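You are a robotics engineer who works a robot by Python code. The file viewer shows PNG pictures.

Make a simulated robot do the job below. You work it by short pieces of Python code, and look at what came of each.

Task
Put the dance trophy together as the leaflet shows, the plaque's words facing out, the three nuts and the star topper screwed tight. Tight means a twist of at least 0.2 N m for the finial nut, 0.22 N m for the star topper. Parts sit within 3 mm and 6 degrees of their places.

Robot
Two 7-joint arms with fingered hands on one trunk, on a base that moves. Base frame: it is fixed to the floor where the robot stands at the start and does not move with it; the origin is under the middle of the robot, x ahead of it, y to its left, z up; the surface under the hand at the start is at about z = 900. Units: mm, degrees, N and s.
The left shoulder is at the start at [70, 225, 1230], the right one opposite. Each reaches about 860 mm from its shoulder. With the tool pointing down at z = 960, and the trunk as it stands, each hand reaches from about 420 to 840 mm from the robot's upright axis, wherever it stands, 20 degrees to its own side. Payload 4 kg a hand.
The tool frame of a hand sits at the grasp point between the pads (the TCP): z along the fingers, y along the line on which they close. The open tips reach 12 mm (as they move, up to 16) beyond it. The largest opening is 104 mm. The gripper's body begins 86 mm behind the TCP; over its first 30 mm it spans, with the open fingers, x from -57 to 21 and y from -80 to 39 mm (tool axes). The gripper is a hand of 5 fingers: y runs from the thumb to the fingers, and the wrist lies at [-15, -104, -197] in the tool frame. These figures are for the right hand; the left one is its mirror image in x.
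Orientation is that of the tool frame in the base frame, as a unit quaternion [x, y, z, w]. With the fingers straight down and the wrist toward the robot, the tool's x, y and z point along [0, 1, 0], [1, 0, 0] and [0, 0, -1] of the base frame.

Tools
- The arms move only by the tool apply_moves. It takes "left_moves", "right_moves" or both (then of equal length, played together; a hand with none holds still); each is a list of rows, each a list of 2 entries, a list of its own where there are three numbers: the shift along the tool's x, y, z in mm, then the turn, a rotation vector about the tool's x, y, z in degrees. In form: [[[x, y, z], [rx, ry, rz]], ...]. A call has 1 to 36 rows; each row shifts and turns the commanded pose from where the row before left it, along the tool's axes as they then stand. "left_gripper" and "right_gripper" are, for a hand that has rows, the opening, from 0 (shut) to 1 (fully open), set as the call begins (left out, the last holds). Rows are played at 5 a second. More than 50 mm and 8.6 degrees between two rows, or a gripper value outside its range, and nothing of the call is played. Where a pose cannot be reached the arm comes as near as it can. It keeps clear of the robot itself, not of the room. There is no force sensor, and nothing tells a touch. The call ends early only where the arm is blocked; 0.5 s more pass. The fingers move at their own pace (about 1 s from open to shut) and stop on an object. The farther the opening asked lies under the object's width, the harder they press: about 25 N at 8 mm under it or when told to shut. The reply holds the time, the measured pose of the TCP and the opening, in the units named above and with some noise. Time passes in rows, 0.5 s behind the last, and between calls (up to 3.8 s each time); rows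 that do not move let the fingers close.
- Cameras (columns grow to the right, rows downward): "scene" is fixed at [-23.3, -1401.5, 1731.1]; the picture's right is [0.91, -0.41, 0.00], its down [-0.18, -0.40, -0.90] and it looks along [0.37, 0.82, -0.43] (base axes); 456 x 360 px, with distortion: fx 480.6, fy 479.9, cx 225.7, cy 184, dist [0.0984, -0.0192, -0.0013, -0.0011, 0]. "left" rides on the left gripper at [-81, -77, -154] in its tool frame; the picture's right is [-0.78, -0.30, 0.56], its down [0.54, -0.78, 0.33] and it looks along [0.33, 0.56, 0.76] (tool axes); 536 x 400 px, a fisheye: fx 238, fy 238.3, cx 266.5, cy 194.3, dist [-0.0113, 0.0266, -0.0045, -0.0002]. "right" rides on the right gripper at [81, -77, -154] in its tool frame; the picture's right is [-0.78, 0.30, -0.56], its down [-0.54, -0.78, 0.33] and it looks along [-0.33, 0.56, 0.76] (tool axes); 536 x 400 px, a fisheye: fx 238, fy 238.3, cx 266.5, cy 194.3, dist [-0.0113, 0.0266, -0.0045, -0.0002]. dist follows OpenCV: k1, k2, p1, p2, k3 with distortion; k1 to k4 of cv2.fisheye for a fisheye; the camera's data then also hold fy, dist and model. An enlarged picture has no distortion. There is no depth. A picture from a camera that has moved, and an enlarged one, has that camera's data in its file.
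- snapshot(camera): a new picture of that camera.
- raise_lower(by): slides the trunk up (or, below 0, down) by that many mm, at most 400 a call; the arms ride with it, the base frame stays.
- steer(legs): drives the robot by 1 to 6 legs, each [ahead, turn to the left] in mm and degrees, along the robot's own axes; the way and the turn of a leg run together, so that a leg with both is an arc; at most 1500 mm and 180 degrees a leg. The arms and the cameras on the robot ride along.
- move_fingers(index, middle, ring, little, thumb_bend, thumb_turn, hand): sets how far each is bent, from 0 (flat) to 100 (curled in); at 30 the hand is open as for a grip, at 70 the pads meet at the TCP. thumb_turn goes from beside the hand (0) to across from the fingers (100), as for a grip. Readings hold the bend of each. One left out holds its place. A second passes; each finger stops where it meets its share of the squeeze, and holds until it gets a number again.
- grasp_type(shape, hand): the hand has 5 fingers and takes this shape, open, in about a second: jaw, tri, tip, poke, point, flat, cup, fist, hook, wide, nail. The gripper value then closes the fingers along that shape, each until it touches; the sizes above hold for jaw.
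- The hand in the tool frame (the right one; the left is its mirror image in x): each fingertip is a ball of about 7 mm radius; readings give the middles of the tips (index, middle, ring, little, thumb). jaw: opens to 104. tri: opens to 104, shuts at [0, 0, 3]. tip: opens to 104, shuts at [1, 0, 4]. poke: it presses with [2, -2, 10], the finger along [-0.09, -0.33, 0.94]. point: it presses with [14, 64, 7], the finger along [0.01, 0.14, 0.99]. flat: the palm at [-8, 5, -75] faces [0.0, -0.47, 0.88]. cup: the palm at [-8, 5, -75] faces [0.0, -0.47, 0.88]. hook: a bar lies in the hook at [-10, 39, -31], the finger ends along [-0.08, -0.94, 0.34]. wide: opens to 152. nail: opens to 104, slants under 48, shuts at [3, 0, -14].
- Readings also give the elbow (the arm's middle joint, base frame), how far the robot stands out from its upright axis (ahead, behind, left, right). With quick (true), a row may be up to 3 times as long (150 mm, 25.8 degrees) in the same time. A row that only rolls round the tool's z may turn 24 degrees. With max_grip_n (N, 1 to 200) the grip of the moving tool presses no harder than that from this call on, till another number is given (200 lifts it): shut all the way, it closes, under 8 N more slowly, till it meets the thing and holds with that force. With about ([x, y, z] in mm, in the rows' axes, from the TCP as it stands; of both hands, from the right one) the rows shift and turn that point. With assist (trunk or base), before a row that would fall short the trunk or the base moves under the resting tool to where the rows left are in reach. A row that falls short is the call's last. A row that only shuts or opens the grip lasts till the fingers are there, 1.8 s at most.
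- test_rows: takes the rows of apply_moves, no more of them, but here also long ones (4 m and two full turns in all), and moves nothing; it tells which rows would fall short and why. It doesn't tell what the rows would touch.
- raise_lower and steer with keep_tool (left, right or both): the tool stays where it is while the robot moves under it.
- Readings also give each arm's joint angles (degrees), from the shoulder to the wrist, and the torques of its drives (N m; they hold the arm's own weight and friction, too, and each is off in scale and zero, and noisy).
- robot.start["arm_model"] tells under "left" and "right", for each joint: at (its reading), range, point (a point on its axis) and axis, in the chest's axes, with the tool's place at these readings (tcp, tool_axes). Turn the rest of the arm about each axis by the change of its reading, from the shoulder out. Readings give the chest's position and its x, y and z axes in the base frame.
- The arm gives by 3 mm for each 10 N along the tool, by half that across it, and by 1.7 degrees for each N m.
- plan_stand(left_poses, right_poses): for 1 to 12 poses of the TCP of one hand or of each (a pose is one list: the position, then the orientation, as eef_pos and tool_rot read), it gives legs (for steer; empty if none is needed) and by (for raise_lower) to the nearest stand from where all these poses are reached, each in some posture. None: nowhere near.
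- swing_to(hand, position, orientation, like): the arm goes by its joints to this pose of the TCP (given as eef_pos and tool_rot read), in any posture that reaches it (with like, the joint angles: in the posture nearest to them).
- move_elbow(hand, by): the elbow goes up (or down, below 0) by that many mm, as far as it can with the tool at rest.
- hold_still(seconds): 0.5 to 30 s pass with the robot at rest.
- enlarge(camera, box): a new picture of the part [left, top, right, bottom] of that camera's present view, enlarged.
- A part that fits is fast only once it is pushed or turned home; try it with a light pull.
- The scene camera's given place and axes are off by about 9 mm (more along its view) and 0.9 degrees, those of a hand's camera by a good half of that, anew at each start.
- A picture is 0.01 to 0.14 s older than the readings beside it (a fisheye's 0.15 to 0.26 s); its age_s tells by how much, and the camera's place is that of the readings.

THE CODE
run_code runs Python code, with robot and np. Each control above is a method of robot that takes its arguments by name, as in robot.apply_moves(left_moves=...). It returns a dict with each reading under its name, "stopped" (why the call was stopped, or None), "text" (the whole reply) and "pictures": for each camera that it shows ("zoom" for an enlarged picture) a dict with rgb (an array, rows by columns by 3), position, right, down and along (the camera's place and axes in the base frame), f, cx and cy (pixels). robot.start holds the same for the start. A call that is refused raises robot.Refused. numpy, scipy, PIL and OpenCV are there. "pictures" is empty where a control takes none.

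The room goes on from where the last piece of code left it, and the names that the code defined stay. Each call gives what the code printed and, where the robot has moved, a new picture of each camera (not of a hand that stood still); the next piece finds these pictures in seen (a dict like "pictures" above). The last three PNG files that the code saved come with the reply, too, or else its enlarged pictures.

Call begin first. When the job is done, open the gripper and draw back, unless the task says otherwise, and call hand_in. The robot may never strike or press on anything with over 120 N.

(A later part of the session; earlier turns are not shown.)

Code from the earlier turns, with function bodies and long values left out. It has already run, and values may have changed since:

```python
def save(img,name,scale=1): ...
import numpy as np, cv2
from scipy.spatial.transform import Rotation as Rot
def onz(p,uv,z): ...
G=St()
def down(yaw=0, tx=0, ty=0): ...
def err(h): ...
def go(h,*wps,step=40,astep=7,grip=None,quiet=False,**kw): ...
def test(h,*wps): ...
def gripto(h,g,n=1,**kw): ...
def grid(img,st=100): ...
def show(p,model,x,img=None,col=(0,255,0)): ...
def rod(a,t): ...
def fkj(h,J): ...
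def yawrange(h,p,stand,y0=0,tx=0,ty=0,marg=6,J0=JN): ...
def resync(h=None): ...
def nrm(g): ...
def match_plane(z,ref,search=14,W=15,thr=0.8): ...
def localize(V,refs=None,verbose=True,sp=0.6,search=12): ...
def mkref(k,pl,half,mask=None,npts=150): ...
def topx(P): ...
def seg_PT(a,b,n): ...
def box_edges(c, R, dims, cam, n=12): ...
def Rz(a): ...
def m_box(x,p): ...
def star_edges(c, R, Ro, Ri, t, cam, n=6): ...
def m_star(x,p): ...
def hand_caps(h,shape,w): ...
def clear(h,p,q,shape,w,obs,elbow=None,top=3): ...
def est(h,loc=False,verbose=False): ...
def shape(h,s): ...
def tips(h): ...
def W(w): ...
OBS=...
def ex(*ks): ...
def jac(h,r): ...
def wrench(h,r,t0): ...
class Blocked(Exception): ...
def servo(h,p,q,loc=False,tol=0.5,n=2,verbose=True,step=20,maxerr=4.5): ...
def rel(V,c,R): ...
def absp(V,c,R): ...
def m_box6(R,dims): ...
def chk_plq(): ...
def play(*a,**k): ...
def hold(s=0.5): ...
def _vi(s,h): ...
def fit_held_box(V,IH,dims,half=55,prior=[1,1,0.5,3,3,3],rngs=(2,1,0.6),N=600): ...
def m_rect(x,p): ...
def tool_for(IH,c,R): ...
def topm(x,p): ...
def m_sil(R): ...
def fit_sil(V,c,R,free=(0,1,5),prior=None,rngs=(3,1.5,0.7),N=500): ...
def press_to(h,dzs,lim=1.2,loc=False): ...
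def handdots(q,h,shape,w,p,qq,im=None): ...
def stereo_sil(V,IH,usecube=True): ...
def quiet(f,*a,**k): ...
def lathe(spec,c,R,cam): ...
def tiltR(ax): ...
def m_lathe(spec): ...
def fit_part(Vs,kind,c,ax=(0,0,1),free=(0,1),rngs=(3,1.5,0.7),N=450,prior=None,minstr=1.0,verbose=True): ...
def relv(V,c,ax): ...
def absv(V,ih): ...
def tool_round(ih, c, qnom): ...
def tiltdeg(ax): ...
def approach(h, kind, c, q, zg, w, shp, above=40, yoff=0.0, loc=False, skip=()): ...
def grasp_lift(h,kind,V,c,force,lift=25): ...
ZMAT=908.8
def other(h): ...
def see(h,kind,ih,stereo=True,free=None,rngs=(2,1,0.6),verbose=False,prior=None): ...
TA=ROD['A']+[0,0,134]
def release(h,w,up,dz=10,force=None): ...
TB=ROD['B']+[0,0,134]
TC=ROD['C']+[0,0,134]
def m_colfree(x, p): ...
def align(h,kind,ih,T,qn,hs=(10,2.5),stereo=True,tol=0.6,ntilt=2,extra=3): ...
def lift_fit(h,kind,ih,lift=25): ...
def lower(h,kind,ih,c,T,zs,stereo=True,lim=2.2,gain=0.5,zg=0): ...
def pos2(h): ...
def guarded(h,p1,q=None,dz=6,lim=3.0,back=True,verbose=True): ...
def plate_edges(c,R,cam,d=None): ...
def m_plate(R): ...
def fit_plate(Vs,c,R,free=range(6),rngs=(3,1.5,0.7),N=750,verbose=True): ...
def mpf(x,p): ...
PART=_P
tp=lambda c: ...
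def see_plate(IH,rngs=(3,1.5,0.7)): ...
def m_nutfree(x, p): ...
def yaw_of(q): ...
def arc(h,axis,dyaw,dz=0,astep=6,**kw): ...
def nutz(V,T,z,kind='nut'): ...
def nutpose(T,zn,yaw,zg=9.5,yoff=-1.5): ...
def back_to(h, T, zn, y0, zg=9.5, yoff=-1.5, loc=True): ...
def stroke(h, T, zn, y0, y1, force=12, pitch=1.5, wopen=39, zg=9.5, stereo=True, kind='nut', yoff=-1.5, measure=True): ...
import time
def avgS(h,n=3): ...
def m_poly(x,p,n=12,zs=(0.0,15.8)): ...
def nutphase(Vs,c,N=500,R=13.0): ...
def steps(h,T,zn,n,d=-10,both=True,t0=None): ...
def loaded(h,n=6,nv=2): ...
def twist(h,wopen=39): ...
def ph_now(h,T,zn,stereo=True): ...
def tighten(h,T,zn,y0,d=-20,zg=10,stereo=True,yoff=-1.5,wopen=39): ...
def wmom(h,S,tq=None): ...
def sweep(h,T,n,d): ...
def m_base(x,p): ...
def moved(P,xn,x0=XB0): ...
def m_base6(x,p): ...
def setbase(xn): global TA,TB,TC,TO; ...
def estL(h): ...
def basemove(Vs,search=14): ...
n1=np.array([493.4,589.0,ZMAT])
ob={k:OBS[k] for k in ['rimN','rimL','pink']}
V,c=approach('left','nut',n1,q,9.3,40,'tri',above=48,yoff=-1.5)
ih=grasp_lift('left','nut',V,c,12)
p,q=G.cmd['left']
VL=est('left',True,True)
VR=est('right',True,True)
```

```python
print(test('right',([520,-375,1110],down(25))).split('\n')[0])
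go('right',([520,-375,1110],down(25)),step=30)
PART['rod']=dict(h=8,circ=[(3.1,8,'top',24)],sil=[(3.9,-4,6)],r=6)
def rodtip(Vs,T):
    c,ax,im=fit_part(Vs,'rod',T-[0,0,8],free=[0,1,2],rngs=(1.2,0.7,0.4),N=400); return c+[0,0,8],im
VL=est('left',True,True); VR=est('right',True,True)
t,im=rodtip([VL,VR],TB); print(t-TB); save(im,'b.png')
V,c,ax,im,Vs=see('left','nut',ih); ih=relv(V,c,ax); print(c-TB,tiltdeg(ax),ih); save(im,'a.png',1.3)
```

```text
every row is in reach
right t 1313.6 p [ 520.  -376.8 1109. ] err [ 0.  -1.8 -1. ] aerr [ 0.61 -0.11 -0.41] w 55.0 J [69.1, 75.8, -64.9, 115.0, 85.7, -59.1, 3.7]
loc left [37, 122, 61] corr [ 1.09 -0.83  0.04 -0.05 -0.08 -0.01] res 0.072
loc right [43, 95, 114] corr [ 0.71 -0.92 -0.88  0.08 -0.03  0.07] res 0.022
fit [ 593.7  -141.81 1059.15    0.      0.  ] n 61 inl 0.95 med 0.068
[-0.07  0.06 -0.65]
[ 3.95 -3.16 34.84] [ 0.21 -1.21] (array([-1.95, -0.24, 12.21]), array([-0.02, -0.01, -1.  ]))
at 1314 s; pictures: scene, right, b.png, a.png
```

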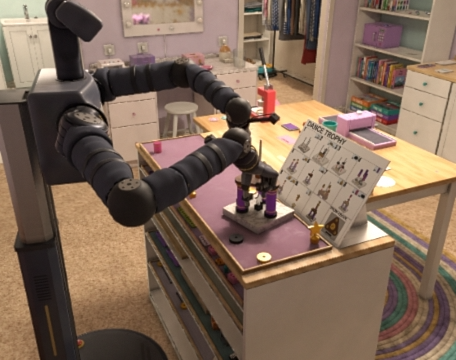

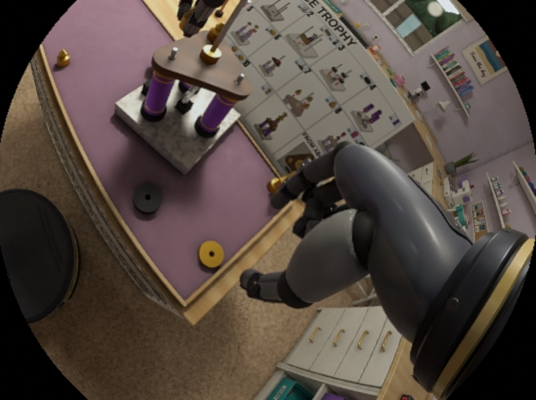

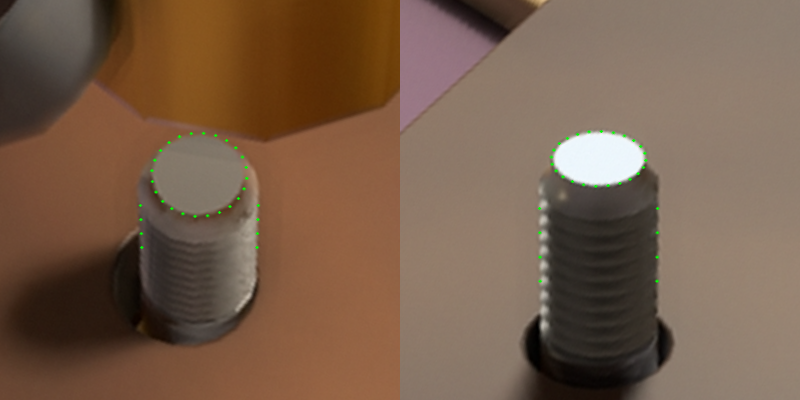

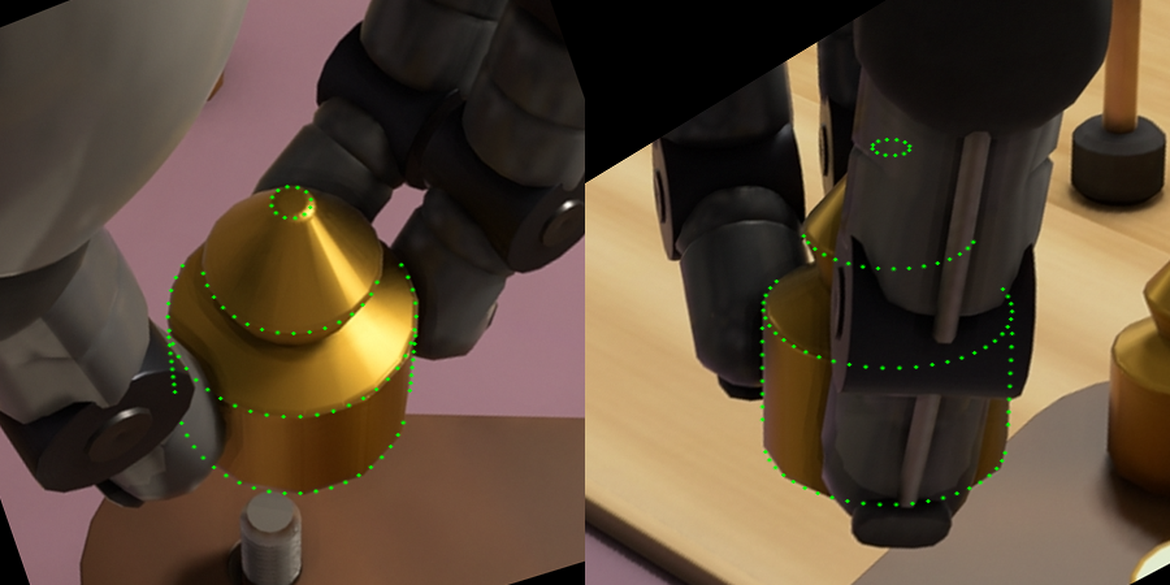

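```python
G.cmd['left']=(V.p,V.q)
p,q=tool_round(ih,TB+[0,0,25],down(85)); go('left',(p,q),step=10)
ih,c,ax=align('left','nut',ih,TB,down(85),hs=(8,2,1.5))
```

```text
left t 1315.4 p [ 593.2 -140.2 1106.1] err [1.54 1.1  1.13] aerr [ 0.28  0.33 -0.04] w 16.2 J [100.4, -15.0, -107.2, 54.4, 97.3, -114.5, 159.7]
  at [ 2.21  0.51 24.18] [-1.17  0.73] ih [-2.82 -0.47 12.77]
  at [-0.15  0.68  8.28] [ 0.01 -0.45] ih [-2.8  -0.24 12.75]
  at [-0.13 -0.73  1.69] [0.2  0.51] ih [-2.9  -0.51 12.55]
  at [ 0.01 -0.26  1.76] [ 0.43 -0.06] ih [-2.76 -0.2  12.54]
at 1319 s; pictures: scene, left, a.png
```

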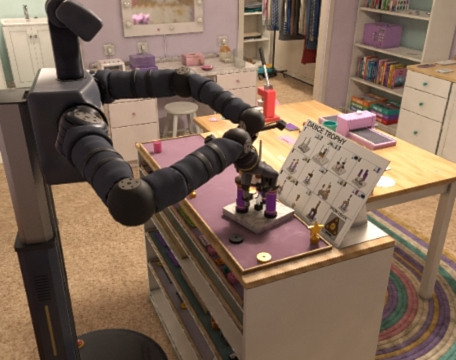

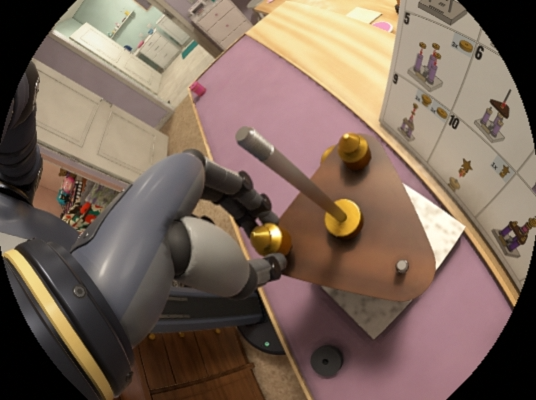

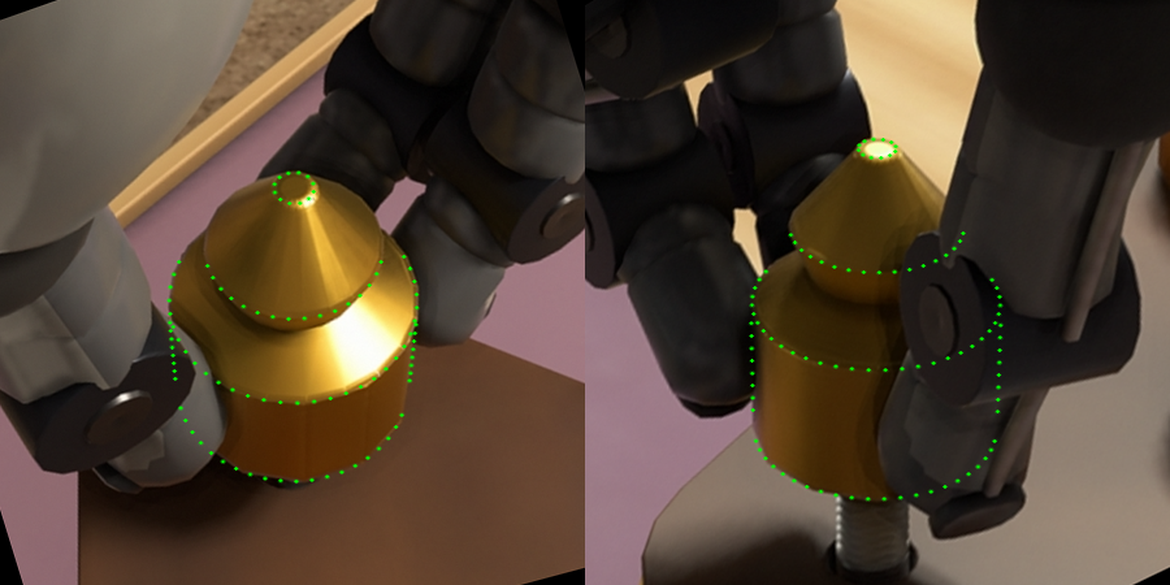

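```python
ih,c,ax,ok=lower('left','nut',ih,c,TB,[-1.5],gain=0.6)
if ok: ih,c,ax,ok=lower('left','nut',ih,c,TB,[-4,-7,-9.5,-11.5],gain=0.0,lim=1.3)
print(ok)
```

```text
z -1.5 part [ 0.28  0.38 -1.27] tilt [1.11 0.31] lag 0.2 grip xy [0.86 0.52] slip [ 0.57 -0.19 -0.  ]
  z -4 part [ 0.74 -0.13 -3.77] tilt [-2.4   4.24] lag 0.2 grip xy [-0.99  0.62] slip [-1.79 -0.59  0.3 ]
  z -7 part [ 0.39 -0.26 -6.57] tilt [-1.17  3.43] lag 0.4 grip xy [-1.2   0.34] slip [-1.64 -0.45  0.49]
  z -9.5 part [ 0.65 -0.04 -8.56] tilt [-0.56  2.54] lag 0.9 grip xy [-1.47  0.57] slip [-2.18 -0.42  0.58]
  z -11.5 part [ -0.08   0.19 -10.65] tilt [0.23 0.37] lag 0.8 grip xy [-1.91  0.82] slip [-1.89 -0.47  0.65]
True
at 1325 s; pictures: scene, left, a.png
```

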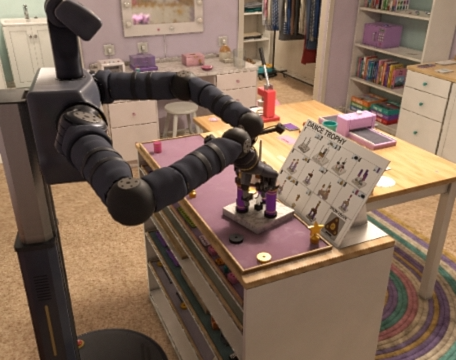

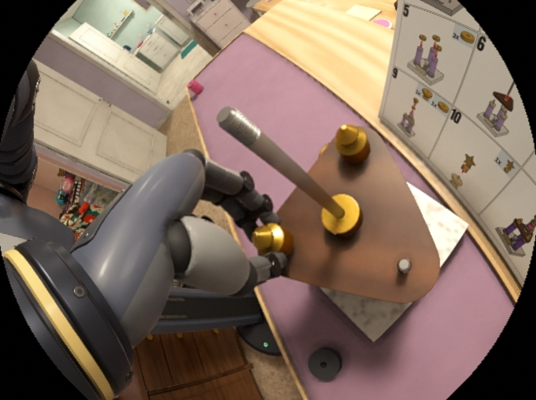

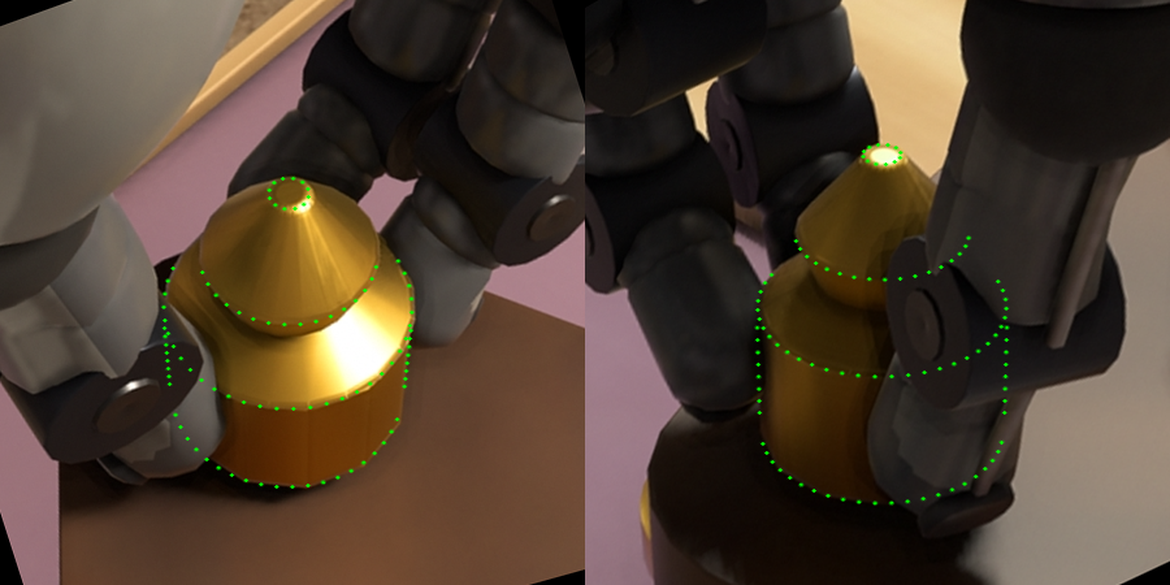

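```python
src='''
class Slip(Exception): pass
def centre(h,T,zn,y0,zg=9.5,yoff=-1.5,tol=0.7,xoff=0.):
    tp=lambda y: (nutpose(T,zn,y,zg,yoff)[0]-down(y).apply([xoff,0,0]),down(y))
    yc=yaw_of(G.cmd[h][1]); n=int(max(1,np.ceil(abs(y0-yc)/8)))
    go(h,*[tp(yc+(y0-yc)*i/n) for i in range(1,n+1)],astep=8.5,quiet=True)
    return servo(h,*tp(y0),loc=True,n=2,tol=tol,verbose=False,maxerr=4)
def stroke(h,T,zn,y0,y1,force=12,pitch=1.25,wopen=39,zg=9.5,kind='nut',yoff=-1.5,wmin=10,stereo=False):
    gripto(h,0,4,max_grip_n=force); w0=G.S[h+'_gripper_width']
    if w0<wmin: raise Slip('width %s'%w0)
    for k in range(2):
        arc(h,T[:2],(y1-y0)/2,dz=pitch*(y1-y0)/720); w1=G.S[h+'_gripper_width']
        if w1<wmin: raise Slip('width %s -> %s'%(w0,w1))
    e=err(h); gripto(h,W(wopen),3)
    V=centre(h,T,zn+pitch*(y1-y0)/360,y0,zg,yoff)
    c,ax,im=fit_part([V]+([est(other(h),True)] if stereo else []),kind,T+[0,0,zn],free=[2],rngs=(1.5,0.8,0.5),verbose=False); z=c[2]-T[2]
    print('stroke w',w0,w1,'err',e[0],round(e[1][2],2),'z',round(z,2),'dz',round(z-zn,2),'corr',V.corr[:3])
    return z,im,V
'''
open('/workdir/screw.py','a').write(src); exec(src)
gripto('left',W(40),4)
V=est('left',True); print(V.p-G.cmd['left'][0]); G.cmd['left']=(V.p,V.q)
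zn=-10.65; V=centre('left',TB,zn,85)
c,ax,im=fit_part([V,est('right',True)],'nut',TB+[0,0,zn],free=range(5)); print(c-TB,tiltdeg(ax)); zn=c[2]-TB[2]
ims=[im]; t=time.time()
for i in range(3):
    zn,im,V=stroke('left',TB,zn,85,28,stereo=True)
ims.append(im); save(np.vstack(ims),'a.png'); print(time.time()-t, basemove([V]), G.xb)
```

```text
[ 0.54  0.45 -0.01]
fit [ 593.76 -141.44 1057.07    0.32    0.04] n 187 inl 0.75 med 0.104
[ -0.01   0.43 -10.73] [ 0.04 -0.32]
stroke w 14.0 14.1 err [ 0.78  0.75 -0.85] -0.14 z -10.74 dz -0.0 corr [ 1.23 -0.57 -0.36]
stroke w 18.3 16.9 err [-0.29 -0.2  -1.01] 0.31 z -10.99 dz -0.25 corr [ 1.42 -0.12 -0.55]
stroke w 15.8 14.7 err [-0.57 -0.17  1.06] 0.16 z -11.24 dz -0.25 corr [1.75 0.35 0.18]
108.83969926834106 (array([ 648.67, -154.22,   16.97]), 20, 0.08445701753852575) [ 648.56 -154.38   16.99]
at 1363 s; pictures: scene, left, a.png
```

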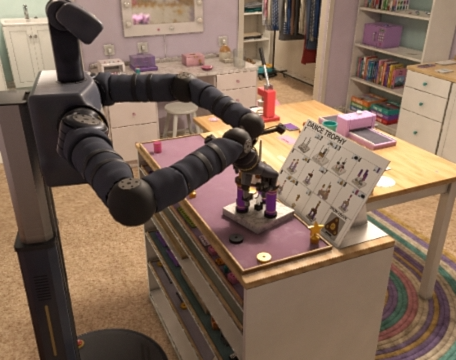

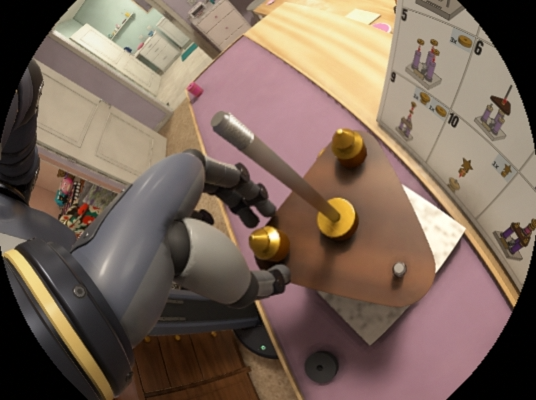

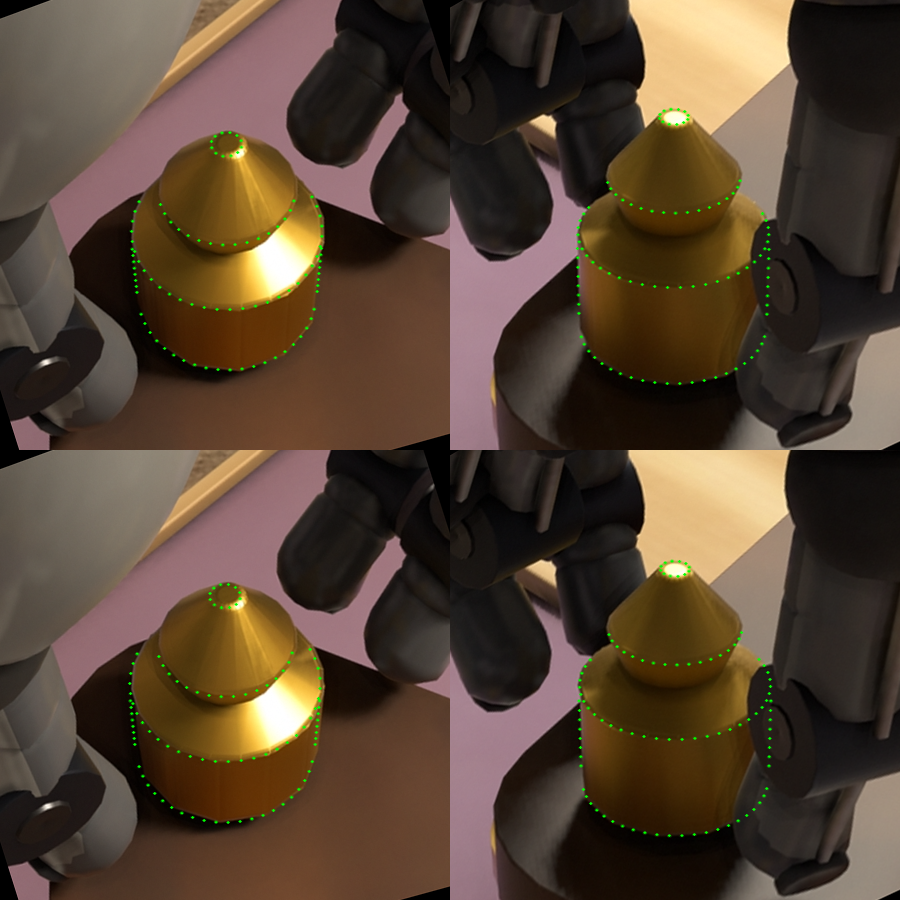

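```python
def run(h,T,y0,y1,n,zstop,**kw):
    global zn
    for i in range(n):
        zn,im,V=stroke(h,T,zn,y0,y1,**kw)
        if zn<zstop: break
    save(im,'a.png',1.3); print(basemove([V]),G.xb,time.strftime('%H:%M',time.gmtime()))
run('left',TB,85,28,12,-14.9)
```

```text
stroke w 16.2 18.0 err [-1.81 -0.38 -0.26] 0.31 z -10.9 dz 0.33 corr [ 1.56  0.01 -0.21]
stroke w 15.7 17.3 err [-1.29  0.54 -0.94] 0.28 z -10.95 dz -0.04 corr [ 1.26 -0.25 -0.55]
stroke w 16.7 16.8 err [-1.89  0.89 -0.55] 0.22 z -11.33 dz -0.39 corr [ 1.02 -0.77 -0.5 ]
stroke w 15.6 15.0 err [0.66 1.36 0.22] 0.05 z -11.39 dz -0.06 corr [ 1.71 -0.02 -0.68]
stroke w 15.3 14.9 err [ 0.34  1.31 -0.27] 0.35 z -11.76 dz -0.36 corr [ 1.2  -0.41 -0.42]
stroke w 17.1 15.5 err [-0.87  1.55  1.42] 0.01 z -11.81 dz -0.06 corr [ 0.78 -0.13  0.3 ]
stroke w 16.7 16.2 err [-1.74  1.25  0.44] 0.08 z -12.08 dz -0.27 corr [ 1.55  0.01 -0.33]
stroke w 17.7 17.6 err [-0.85 -0.46  0.6 ] 0.0 z -12.29 dz -0.21 corr [ 1.14 -0.14 -0.67]
stroke w 17.9 17.5 err [-0.73  0.05  0.79] 0.35 z -12.53 dz -0.24 corr [ 1.74 -0.06 -0.43]
stroke w 17.7 16.8 err [-2.39  1.06 -0.18] 0.31 z -12.7 dz -0.17 corr [ 1.74 -0.16 -0.5 ]
stroke w 17.0 16.4 err [-1.16  0.65  0.05] 0.09 z -12.95 dz -0.25 corr [ 2.23 -0.23 -0.73]
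stroke w 16.4 15.9 err [-1.94  0.27 -0.36] -0.07 z -13.06 dz -0.11 corr [ 1.36 -0.06 -0.31]
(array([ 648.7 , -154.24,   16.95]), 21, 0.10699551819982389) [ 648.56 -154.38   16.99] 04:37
at 1494 s; pictures: scene, a.png
```

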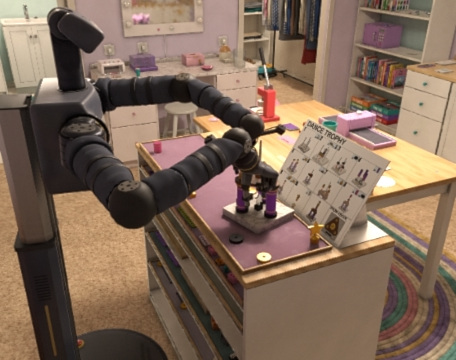

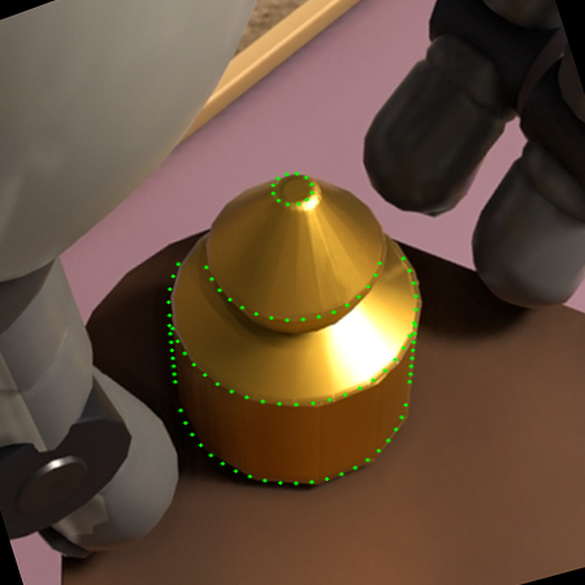

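```python
zn=-13.6
run('left',TB,85,28,10,-15.1,stereo=True,zg=10)
print(G.S['chest position'],G.S['trunk travel left (down, up)'])
```

```text
stroke w 18.3 16.9 err [-0.69 -0.06 -0.25] 0.34 z -13.56 dz 0.04 corr [ 1.43 -0.18 -0.12]
stroke w 17.2 16.3 err [-1.21  0.58  1.37] 0.25 z -13.85 dz -0.29 corr [1.66 0.18 0.4 ]
stroke w 14.3 14.1 err [0.2  0.91 0.37] 0.18 z -14.12 dz -0.26 corr [ 1.23 -0.3  -0.23]
stroke w 15.3 15.2 err [ 0.38  0.3  -0.32] 0.1 z -14.21 dz -0.09 corr [ 1.09 -0.57 -1.02]
stroke w 16.0 15.1 err [-0.32 -0.33  0.63] 0.08 z -14.35 dz -0.14 corr [ 1.51 -0.24  0.6 ]
stroke w 16.3 16.0 err [-3.39  2.78 -0.4 ] -0.06 z -14.72 dz -0.37 corr [ 1.4   0.15 -0.47]
stroke w 16.5 16.0 err [-2.01  2.17  1.52] -0.24 z -14.66 dz 0.06 corr [1.63 0.29 0.48]
stroke w 14.4 15.6 err [-0.31 -0.18 -0.36] -0.16 z -14.89 dz -0.23 corr [ 1.88 -0.69 -0.46]
stroke w 17.8 17.5 err [-1.16  1.69 -0.09] 0.21 z -15.07 dz -0.18 corr [1.08 0.11 0.09]
stroke w 16.5 14.3 err [-1.68  1.21  0.38] 0.38 z -15.18 dz -0.11 corr [ 0.92 -0.49  0.07]
(array([ 648.7 , -154.3 ,   16.96]), 20, 0.10362187885817775) [ 648.56 -154.38   16.99] 04:44
[80.0, -0.6, 1267.2] [-762.0, 178.0]
at 1604 s; pictures: scene, a.png
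```

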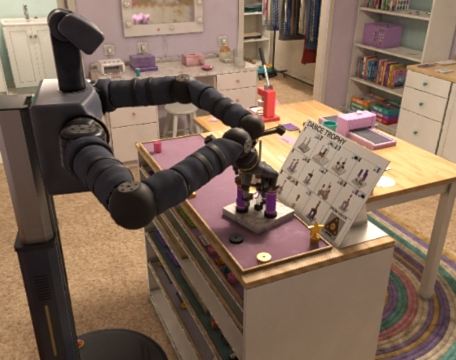

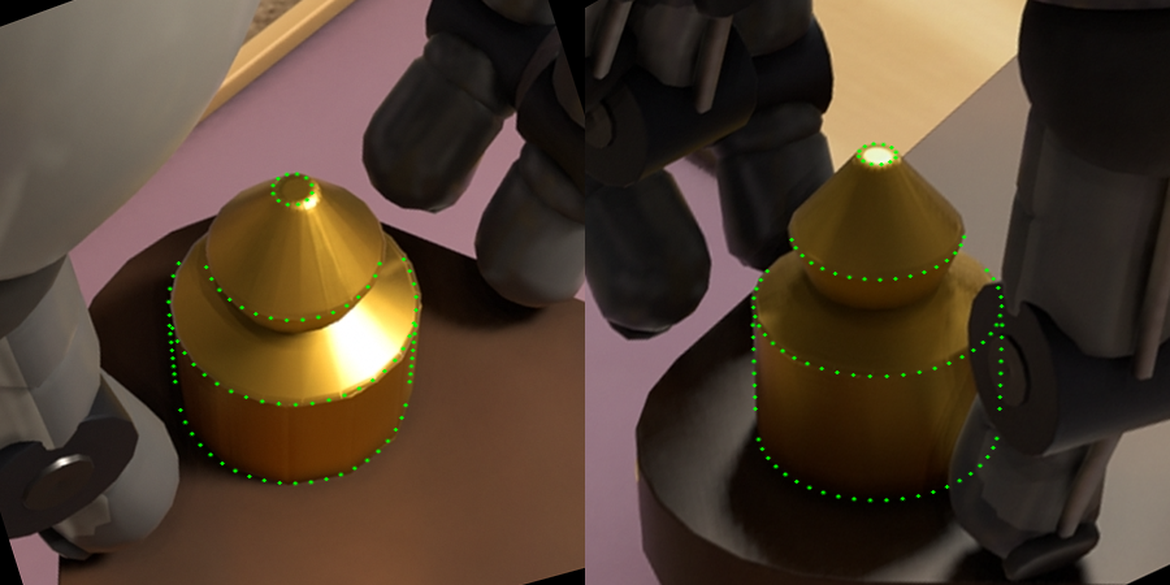

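```python
src='''
def tighten(h,T,zn,y0,n=4,d=-6,zg=10,yoff=-1.5,wopen=39,wmin=11,phase=True,xoff=0.):
    lagf=lambda: (lambda V:(round(float((yaw_of(V.q)-yaw_of(G.cmd[h][1])+180)%360-180),2)))(est(h,True))
    gripto(h,0,5,max_grip_n=200); ws=[G.S[h+'_gripper_width']]; L=[lagf()]
    if ws[0]<wmin-2: raise Slip(ws)
    for i in range(n):
        arc(h,T[:2],d); ws.append(G.S[h+'_gripper_width']); L.append(lagf())
        if ws[-1]<wmin-2.5: raise Slip(ws)
        if ws[-1]<wmin: break
    gripto(h,W(wopen),3); lr=lagf()
    V=centre(h,T,zn,y0,zg,yoff,xoff=xoff); o=None; im=V.look(T+[0,0,zn+12],20,400)['rgb']
    if phase: o,_=nutphase([V],T+[0,0,zn])
    print('lags',L,'released',lr,'w',ws,'phase',o,'base',basemove([V])[0])
    return im
'''
open('/workdir/screw.py','a').write(src); exec(src)
zn=-15.3; V=centre('left',TB,zn,75,10); print(nutphase([V],TB+[0,0,zn])[0]); ims=[V.look(TB+[0,0,zn+12],20,400)['rgb']]
for i in range(3): ims.append(tighten('left',TB,zn,75))
save(np.hstack(ims),'a.png')
```

```text
[(10.7, 0.16)]
lags [0.05, 0.04, -0.01, 0.33, 0.01] released -0.21 w [14.0, 14.6, 14.2, 12.8, 12.5] phase [(29.8, 0.23)] base [ 648.49 -154.37   17.02]
lags [-0.09, 0.23, 0.02, 0.23, 0.03] released -0.13 w [16.2, 15.9, 14.0, 13.5, 14.3] phase [(19.3, 0.23)] base [ 648.48 -154.29   17.04]
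lags [0.0, 0.45, 0.43, 0.44, 0.51] released 0.15 w [14.2, 14.1, 12.0, 12.8, 11.9] phase [(11.2, 0.15)] base [ 648.53 -154.34   17.  ]
at 1645 s; pictures: scene, left, a.png
```

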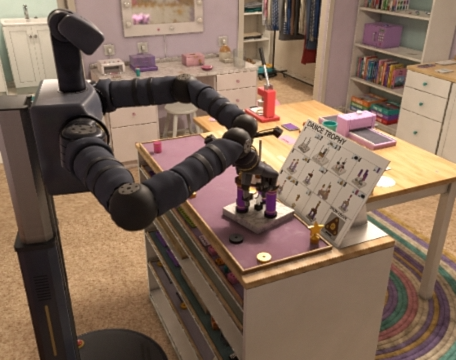

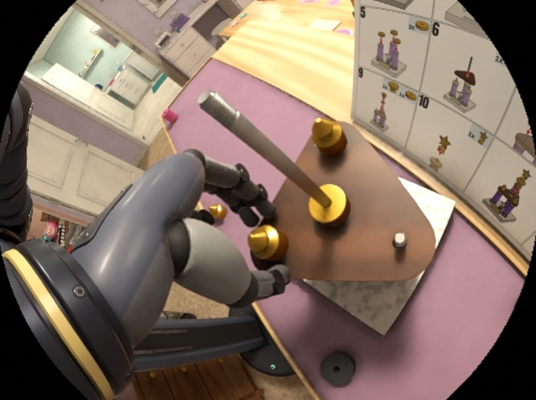

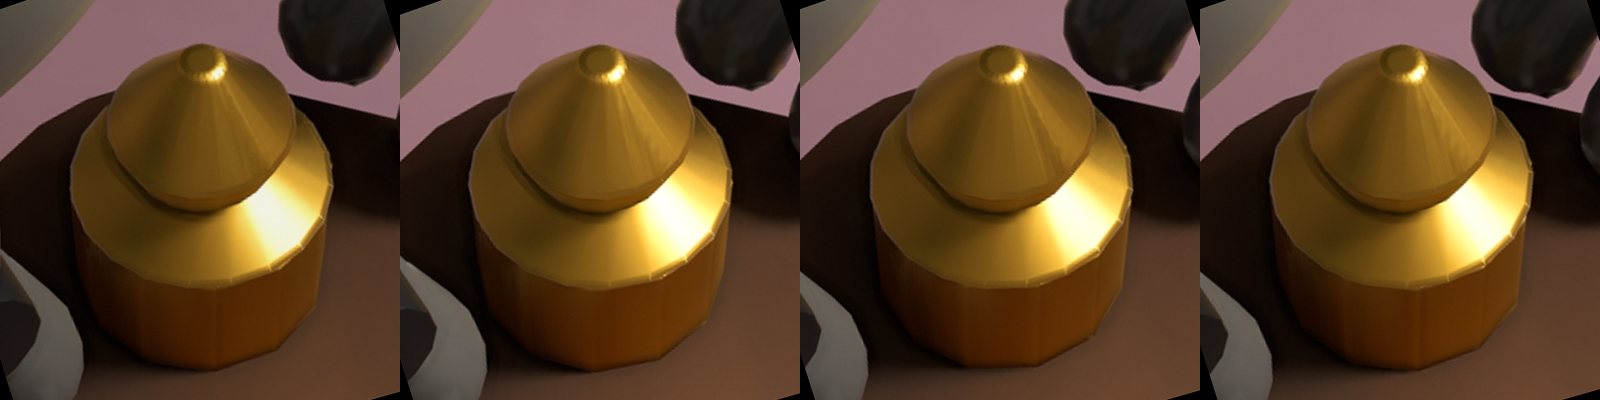

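```python
ims=[]
for i in range(4): ims.append(tighten('left',TB,zn,75))
save(np.hstack(ims),'a.png')
```

```text
Traceback (most recent call last):
  File "code140", line 2, in <module>
    for i in range(4): ims.append(tighten('left',TB,zn,75))
                                  ~~~~~~~^^^^^^^^^^^^^^^^^
Slip: [10.2, 8.4]
at 1649 s; pictures: scene, left, 6083_zoom.png, 6084_zoom.png, 6085_zoom.png
```

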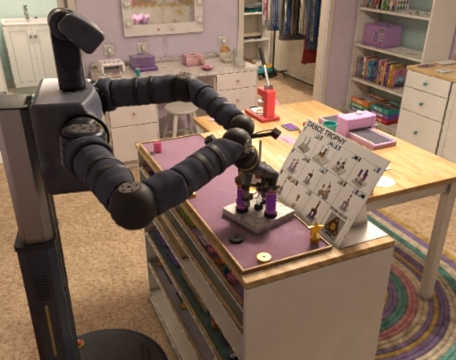

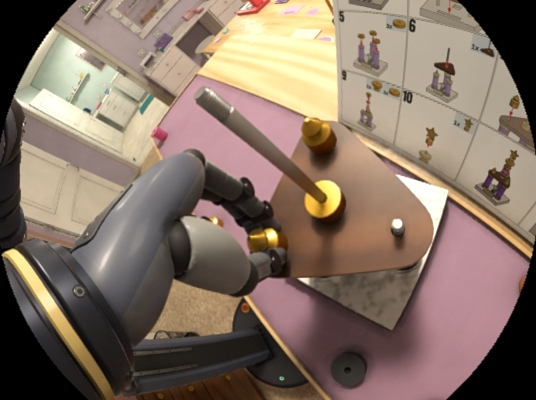

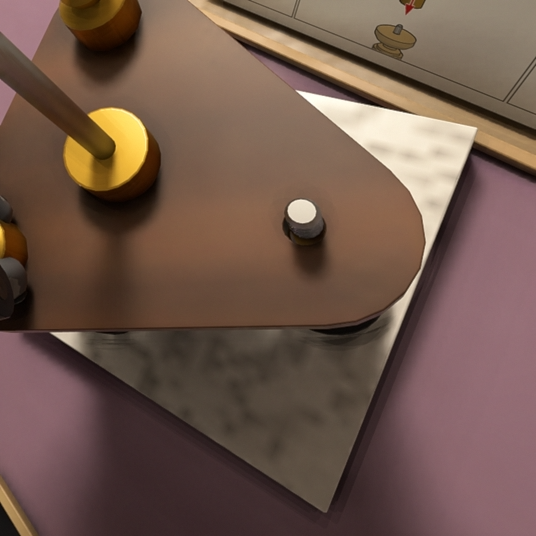

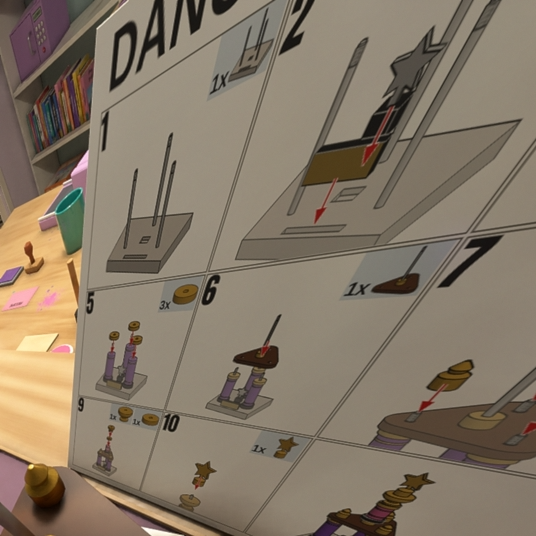

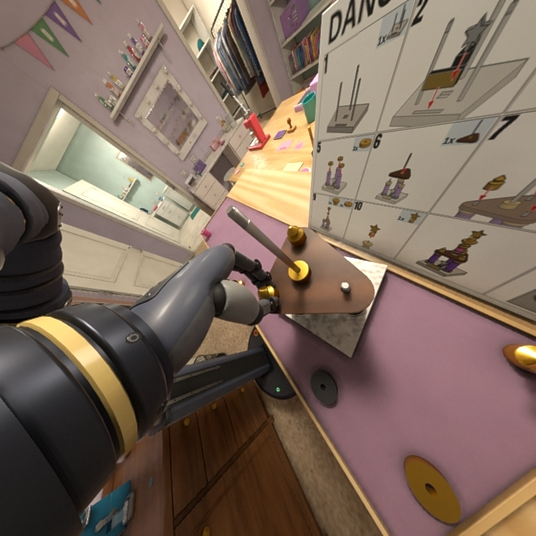

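```python
VL=est('left',True,True); VR=est('right',True,True); tips('left')
print(VL.q.inv().apply(TB+[0,0,zn]-VL.p), basemove([VL,VR]))
save(np.hstack([VL.look(TB+[0,0,-3],32,700)['rgb'],VR.look(TB+[0,0,-3],32,700)['rgb']]),'a.png')
```

```text
loc left [37, 120, 34] corr [ 1.14 -0.6  -0.52 -0.08 -0.03  0.02] res 0.06
loc right [42, 95, 114] corr [ 0.42 -0.09 -0.94  0.09  0.    0.03] res 0.023
left w 8.4 tips [[-7.4, 9.5, 3.4], [8.4, 11.9, 4.5], [24.7, -4.1, -65.9], [35.6, -5.2, -70.9], [-2.3, -14.2, 3.2]] bend [69.0, 66.0, 100.0, 100.0, 65.0, 100.0]
[ 1.   -1.23 12.79] (array([ 648.58, -154.36,   16.99]), 79, 0.10522150272424824)
at 1649 s; pictures: a.png
```

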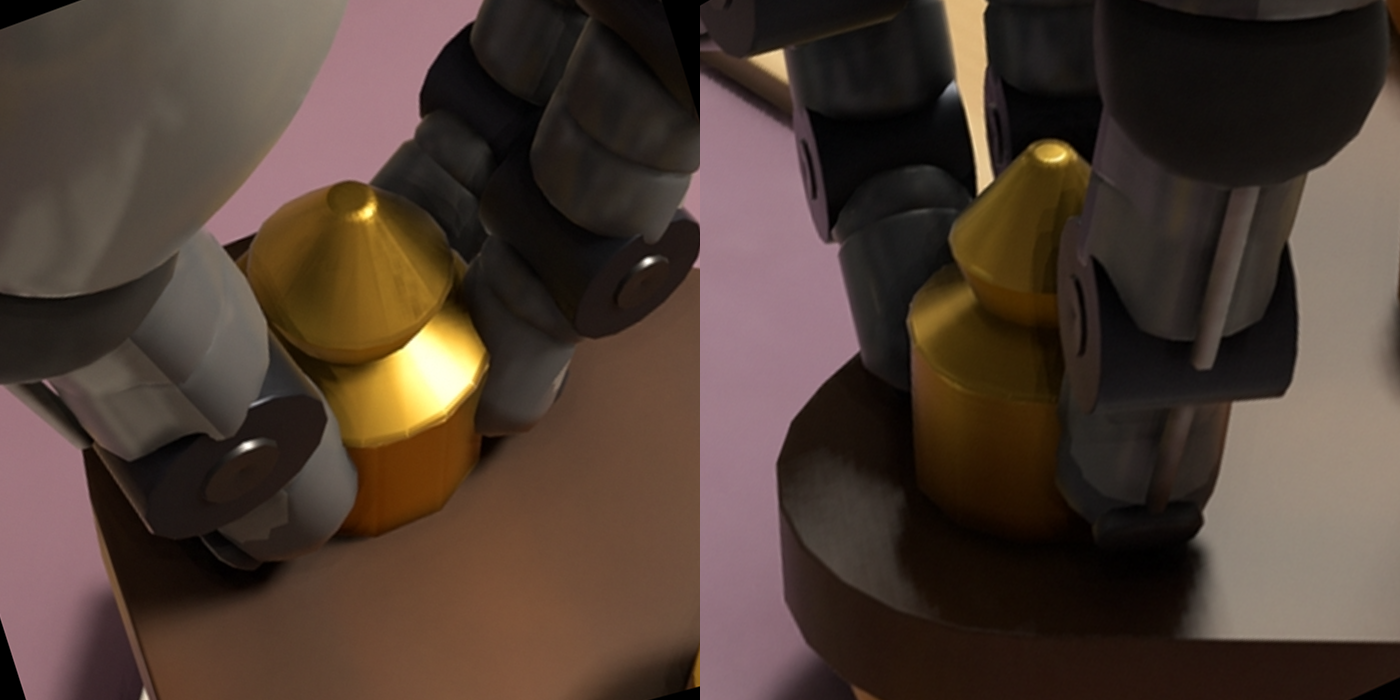

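```python
gripto('left',W(39),4)
V=centre('left',TB,zn,75,10.5,xoff=-1.5); print(nutphase([V],TB+[0,0,zn])[0],V.q.inv().apply(TB+[0,0,zn]-V.p)); ims=[V.look(TB+[0,0,zn+12],20,400)['rgb']]
try:
    for i in range(3): ims.append(tighten('left',TB,zn,75,zg=10.5,xoff=-1.5))
finally: save(np.hstack(ims),'a.png')
```

```text
[(8.4, 0.17)] [-1.83 -1.26 14.8 ]
Traceback (most recent call last):
  File "code142", line 4, in <module>
    for i in range(3): ims.append(tighten('left',TB,zn,75,zg=10.5,xoff=-1.5))
                                  ~~~~~~~^^^^^^^^^^^^^^^^^^^^^^^^^^^^^^^^^^^
Slip: [13.0, 12.4, 14.1, 12.8, 3.3]
at 1662 s; pictures: scene, left, a.png
```

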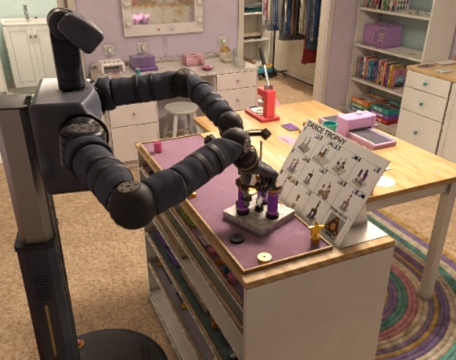

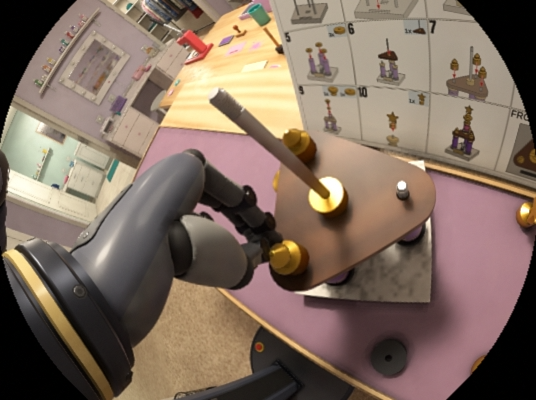

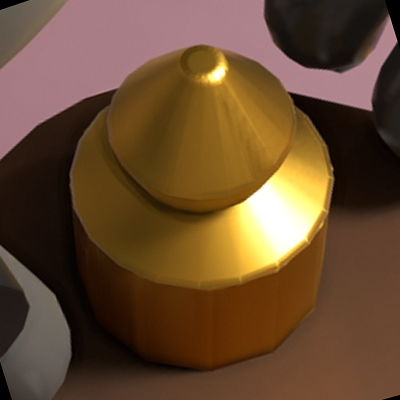

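```python
VL=estL('left'); VR=estL('right'); tips('left'); print(VL.p-G.cmd['left'][0], wrench('left',G.S,np.array(G.log[-6][3]['left_joint torques'])))
G.cmd['left']=(VL.p,VL.q); p,q=G.cmd['left']
go('left',(p+q.apply([4,0,0])+[0,0,2],q),step=3); guarded('left',p+q.apply([8,0,0])+[0,0,50],dz=12)
VL=estL('left'); VR=estL('right')
zl=VL.look([648,-160,990],150,800); zr=VR.look([648,-160,990],150,800)
save(np.hstack([grid(show(zl,m_base,G.xb)),grid(show(zr,m_base,G.xb))]),'a.png')
```

```text
left w 3.3 tips [[-8.0, -2.1, -0.4], [9.3, 5.1, 4.2], [25.0, -6.4, -58.9], [36.1, -6.9, -65.0], [2.2, 0.0, -2.3]] bend [73.0, 70.0, 98.0, 99.0, 75.0, 100.0]
[0.76 2.59 4.78] [4.75 2.28 6.03 0.21 0.34 0.17]
left t 1662.6 p [ 588.7 -135.2 1070.3] err [-2.22 -0.54 -3.81] aerr [ 0.13  0.19 -0.07] w 1.5 J [98.4, -6.2, -100.9, 76.0, 78.1, -110.1, 139.1]
  lag,F [(0.6, 2.3), (1.3, 0.9), (1.7, 1.2), (0.6, 0.7), (0.5, 0.7)]
at 1667 s; pictures: scene, left, a.png
```

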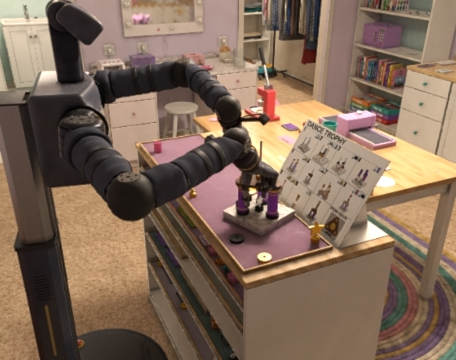

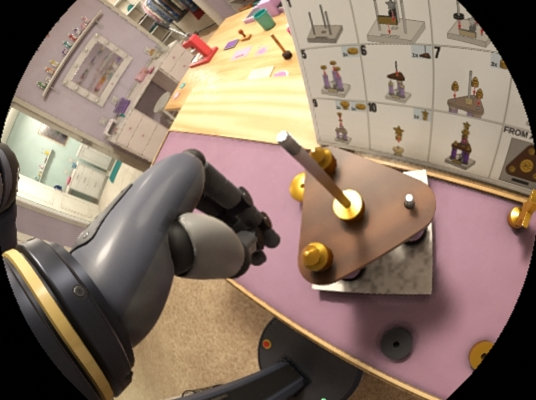

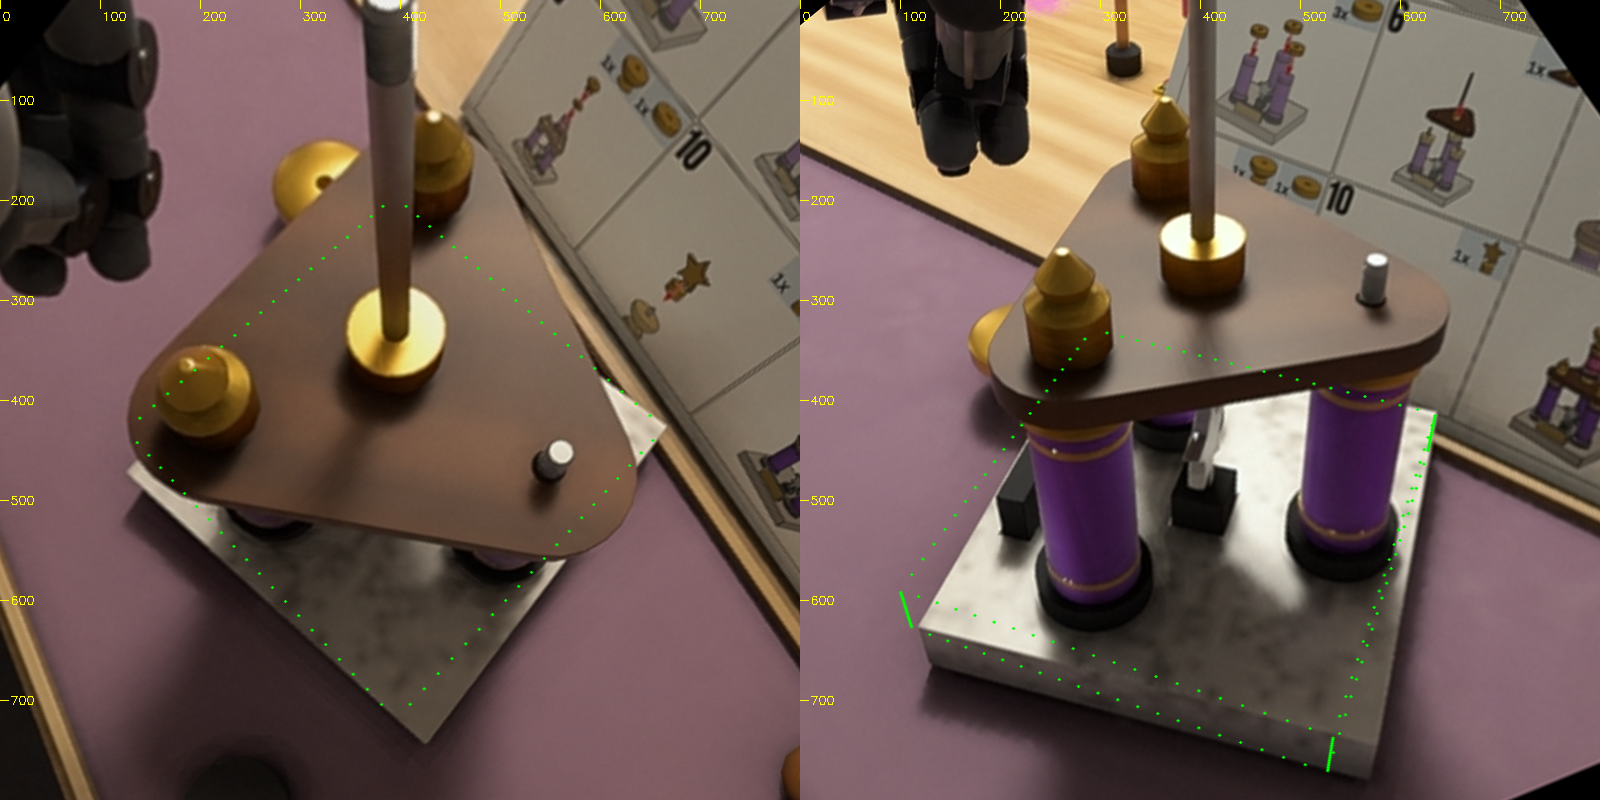

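```python
C=onz(zr,[[119,627],[579,745],[637,411]],933.3); print(C)
c=(C[0]+C[2])/2; d=C[2]-C[1]; ya=np.degrees(np.arctan2(d[1],d[0])); print(c,ya)
xold=G.xb.copy(); setbase([c[0],c[1],ya])
for i in range(3):
    x,n,r=basemove([VL,VR]); print(x,n,r); setbase(x)
print(TA,TB,TC,TO)
VL=est('left',True,True); VR=est('right',True,True)
c,ax,im=fit_part([VL,VR],'nut',TB+[0,0,-15.3],free=range(5)); print(c-TB,tiltdeg(ax))
o,im2=nutphase([VL,VR],TB+[0,0,-15.3]); print(o,'base turned',G.xb[2]-xold[2]); save(im2,'a.png')
print([ (np.array([G.xb[0],G.xb[1],0])+Rz(G.xb[2]).apply([sx*85,sy*85,0]))[:2] for sx in (-1,1) for sy in (-1,1)])
for r in G.log[-16:]:
    s=r[3]; print(round(yaw_of(r[2]),1),s['time_s'],s['left_gripper_width'],[s['left_fingertips'][i] for i in (0,1,4)],np.round(np.array(s['left_eef_pos'])-r[1],1),round(yaw_of(Rot.from_quat(s['left_tool_rot']))-yaw_of(r[2]),2))
```

```text
[[ 535.69 -116.72  933.3 ]
 [ 598.69 -274.53  933.3 ]
 [ 756.59 -210.82  933.3 ]]
[ 646.14 -163.77  933.3 ] 21.97364875796325
[ 645.77 -163.71   21.79] 75 0.11127862701439994
[ 645.79 -163.68   21.76] 76 0.09843603046704175
[ 645.79 -163.68   21.76] 74 0.09214408901159743
[ 680.3  -119.95 1067.8 ] [ 590.15 -155.76 1067.8 ] [ 666.23 -215.92 1067.8 ] [ 645.28 -164.25 1181.45]
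loc left [37, 123, 88] corr [ 1.14 -0.09 -0.42 -0.04 -0.04  0.01] res 0.04
loc right [37, 96, 112] corr [-0.32 -0.19 -0.72  0.02  0.09  0.03] res 0.021
fit [ 590.17 -155.67 1052.72    0.49   -0.28] n 186 inl 0.73 med 0.121
[  0.02   0.09 -15.08] [-0.28 -0.49]
[(2.1, 0.17), (3.9, 0.09)] base turned 4.769269269379208
[array([ 598.35, -274.13]), array([ 535.34, -116.24]), array([ 756.24, -211.12]), array([693.23, -53.23])]
68.7 1648.9 8.4 [[-7.4, 9.5, 3.4], [8.4, 11.9, 4.5], [-2.3, -14.2, 3.2]] [ 0.4  0.8 -0.5] 0.12
68.7 1651.4 36.7 [[-8.6, 25.8, 2.7], [9.1, 26.9, 4.2], [-1.2, -27.1, 2.7]] [-0.4 -0.1  0.8] 0.12
75.0 1652.1 36.7 [[-8.6, 25.8, 2.7], [9.1, 26.9, 4.2], [-1.2, -27.1, 2.7]] [-0.4  2.1 -0.3] 0.3
75.0 1653.1 36.7 [[-8.6, 25.8, 2.7], [9.1, 26.9, 4.2], [-1.2, -27.1, 2.7]] [-0.5  0.1  0.1] 0.18
75.0 1654.0 36.7 [[-8.6, 25.8, 2.7], [9.1, 26.9, 4.2], [-1.2, -27.1, 2.7]] [-1.1  0.7  1.8] 0.07
75.1 1656.5 13.0 [[-10.4, 14.0, 4.6], [10.2, 7.9, 1.5], [1.8, -17.7, 2.2]] [-2.2  0.2 -0.2] 0.0
69.1 1657.6 12.4 [[-9.5, 15.2, 3.7], [10.1, 6.8, 1.9], [0.2, -16.8, 2.3]] [-2.3  0.4 -0.3] -0.14
63.1 1658.8 14.1 [[-1.4, 14.3, 3.9], [9.0, 6.3, 2.4], [-2.1, -16.8, 1.8]] [-4.5  1.8 -0.2] -0.12
57.1 1660.0 12.8 [[-1.2, 14.7, 3.6], [9.7, 4.2, 0.8], [-0.7, -13.6, 2.0]] [-6.1  2.6 -0.6] -0.04
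51.1 1661.3 3.3 [[-8.0, -2.1, -0.4], [9.3, 5.1, 4.2], [2.2, 0.0, -2.3]] [1.4 2.9 4.6] -0.06
51.1 1662.6 1.5 [[-8.3, 2.8, 3.3], [9.0, 3.9, 4.5], [1.4, -1.7, -0.6]] [-2.2 -0.5 -3.8] -0.07
51.1 1663.3 0.2 [[-8.6, 4.1, 3.1], [10.2, 0.4, 2.5], [0.1, 0.9, -0.1]] [-2.2 -3.1 -4.2] -0.22
51.1 1664.1 0.2 [[-9.0, -1.0, 0.7], [9.5, -7.3, -2.2], [-0.9, 10.6, -4.0]] [-1.5 -0.1 -6.1] -0.07
51.1 1664.7 0.2 [[-3.9, 0.2, 1.9], [10.1, -8.5, -4.4], [2.2, 10.5, -4.2]] [-1.9 -1.2 -6.2] -0.22
51.1 1665.4 0.2 [[-3.9, 0.2, 1.9], [10.1, -8.5, -4.4], [2.2, 10.5, -4.2]] [-1.9 -1.6 -5.1] -0.07
51.1 1666.0 0.2 [[-3.9, 0.2, 1.9], [10.1, -8.5, -4.4], [2.2, 10.5, -4.2]] [-1.6 -3.  -5.1] -0.22
at 1667 s; pictures: a.png
```

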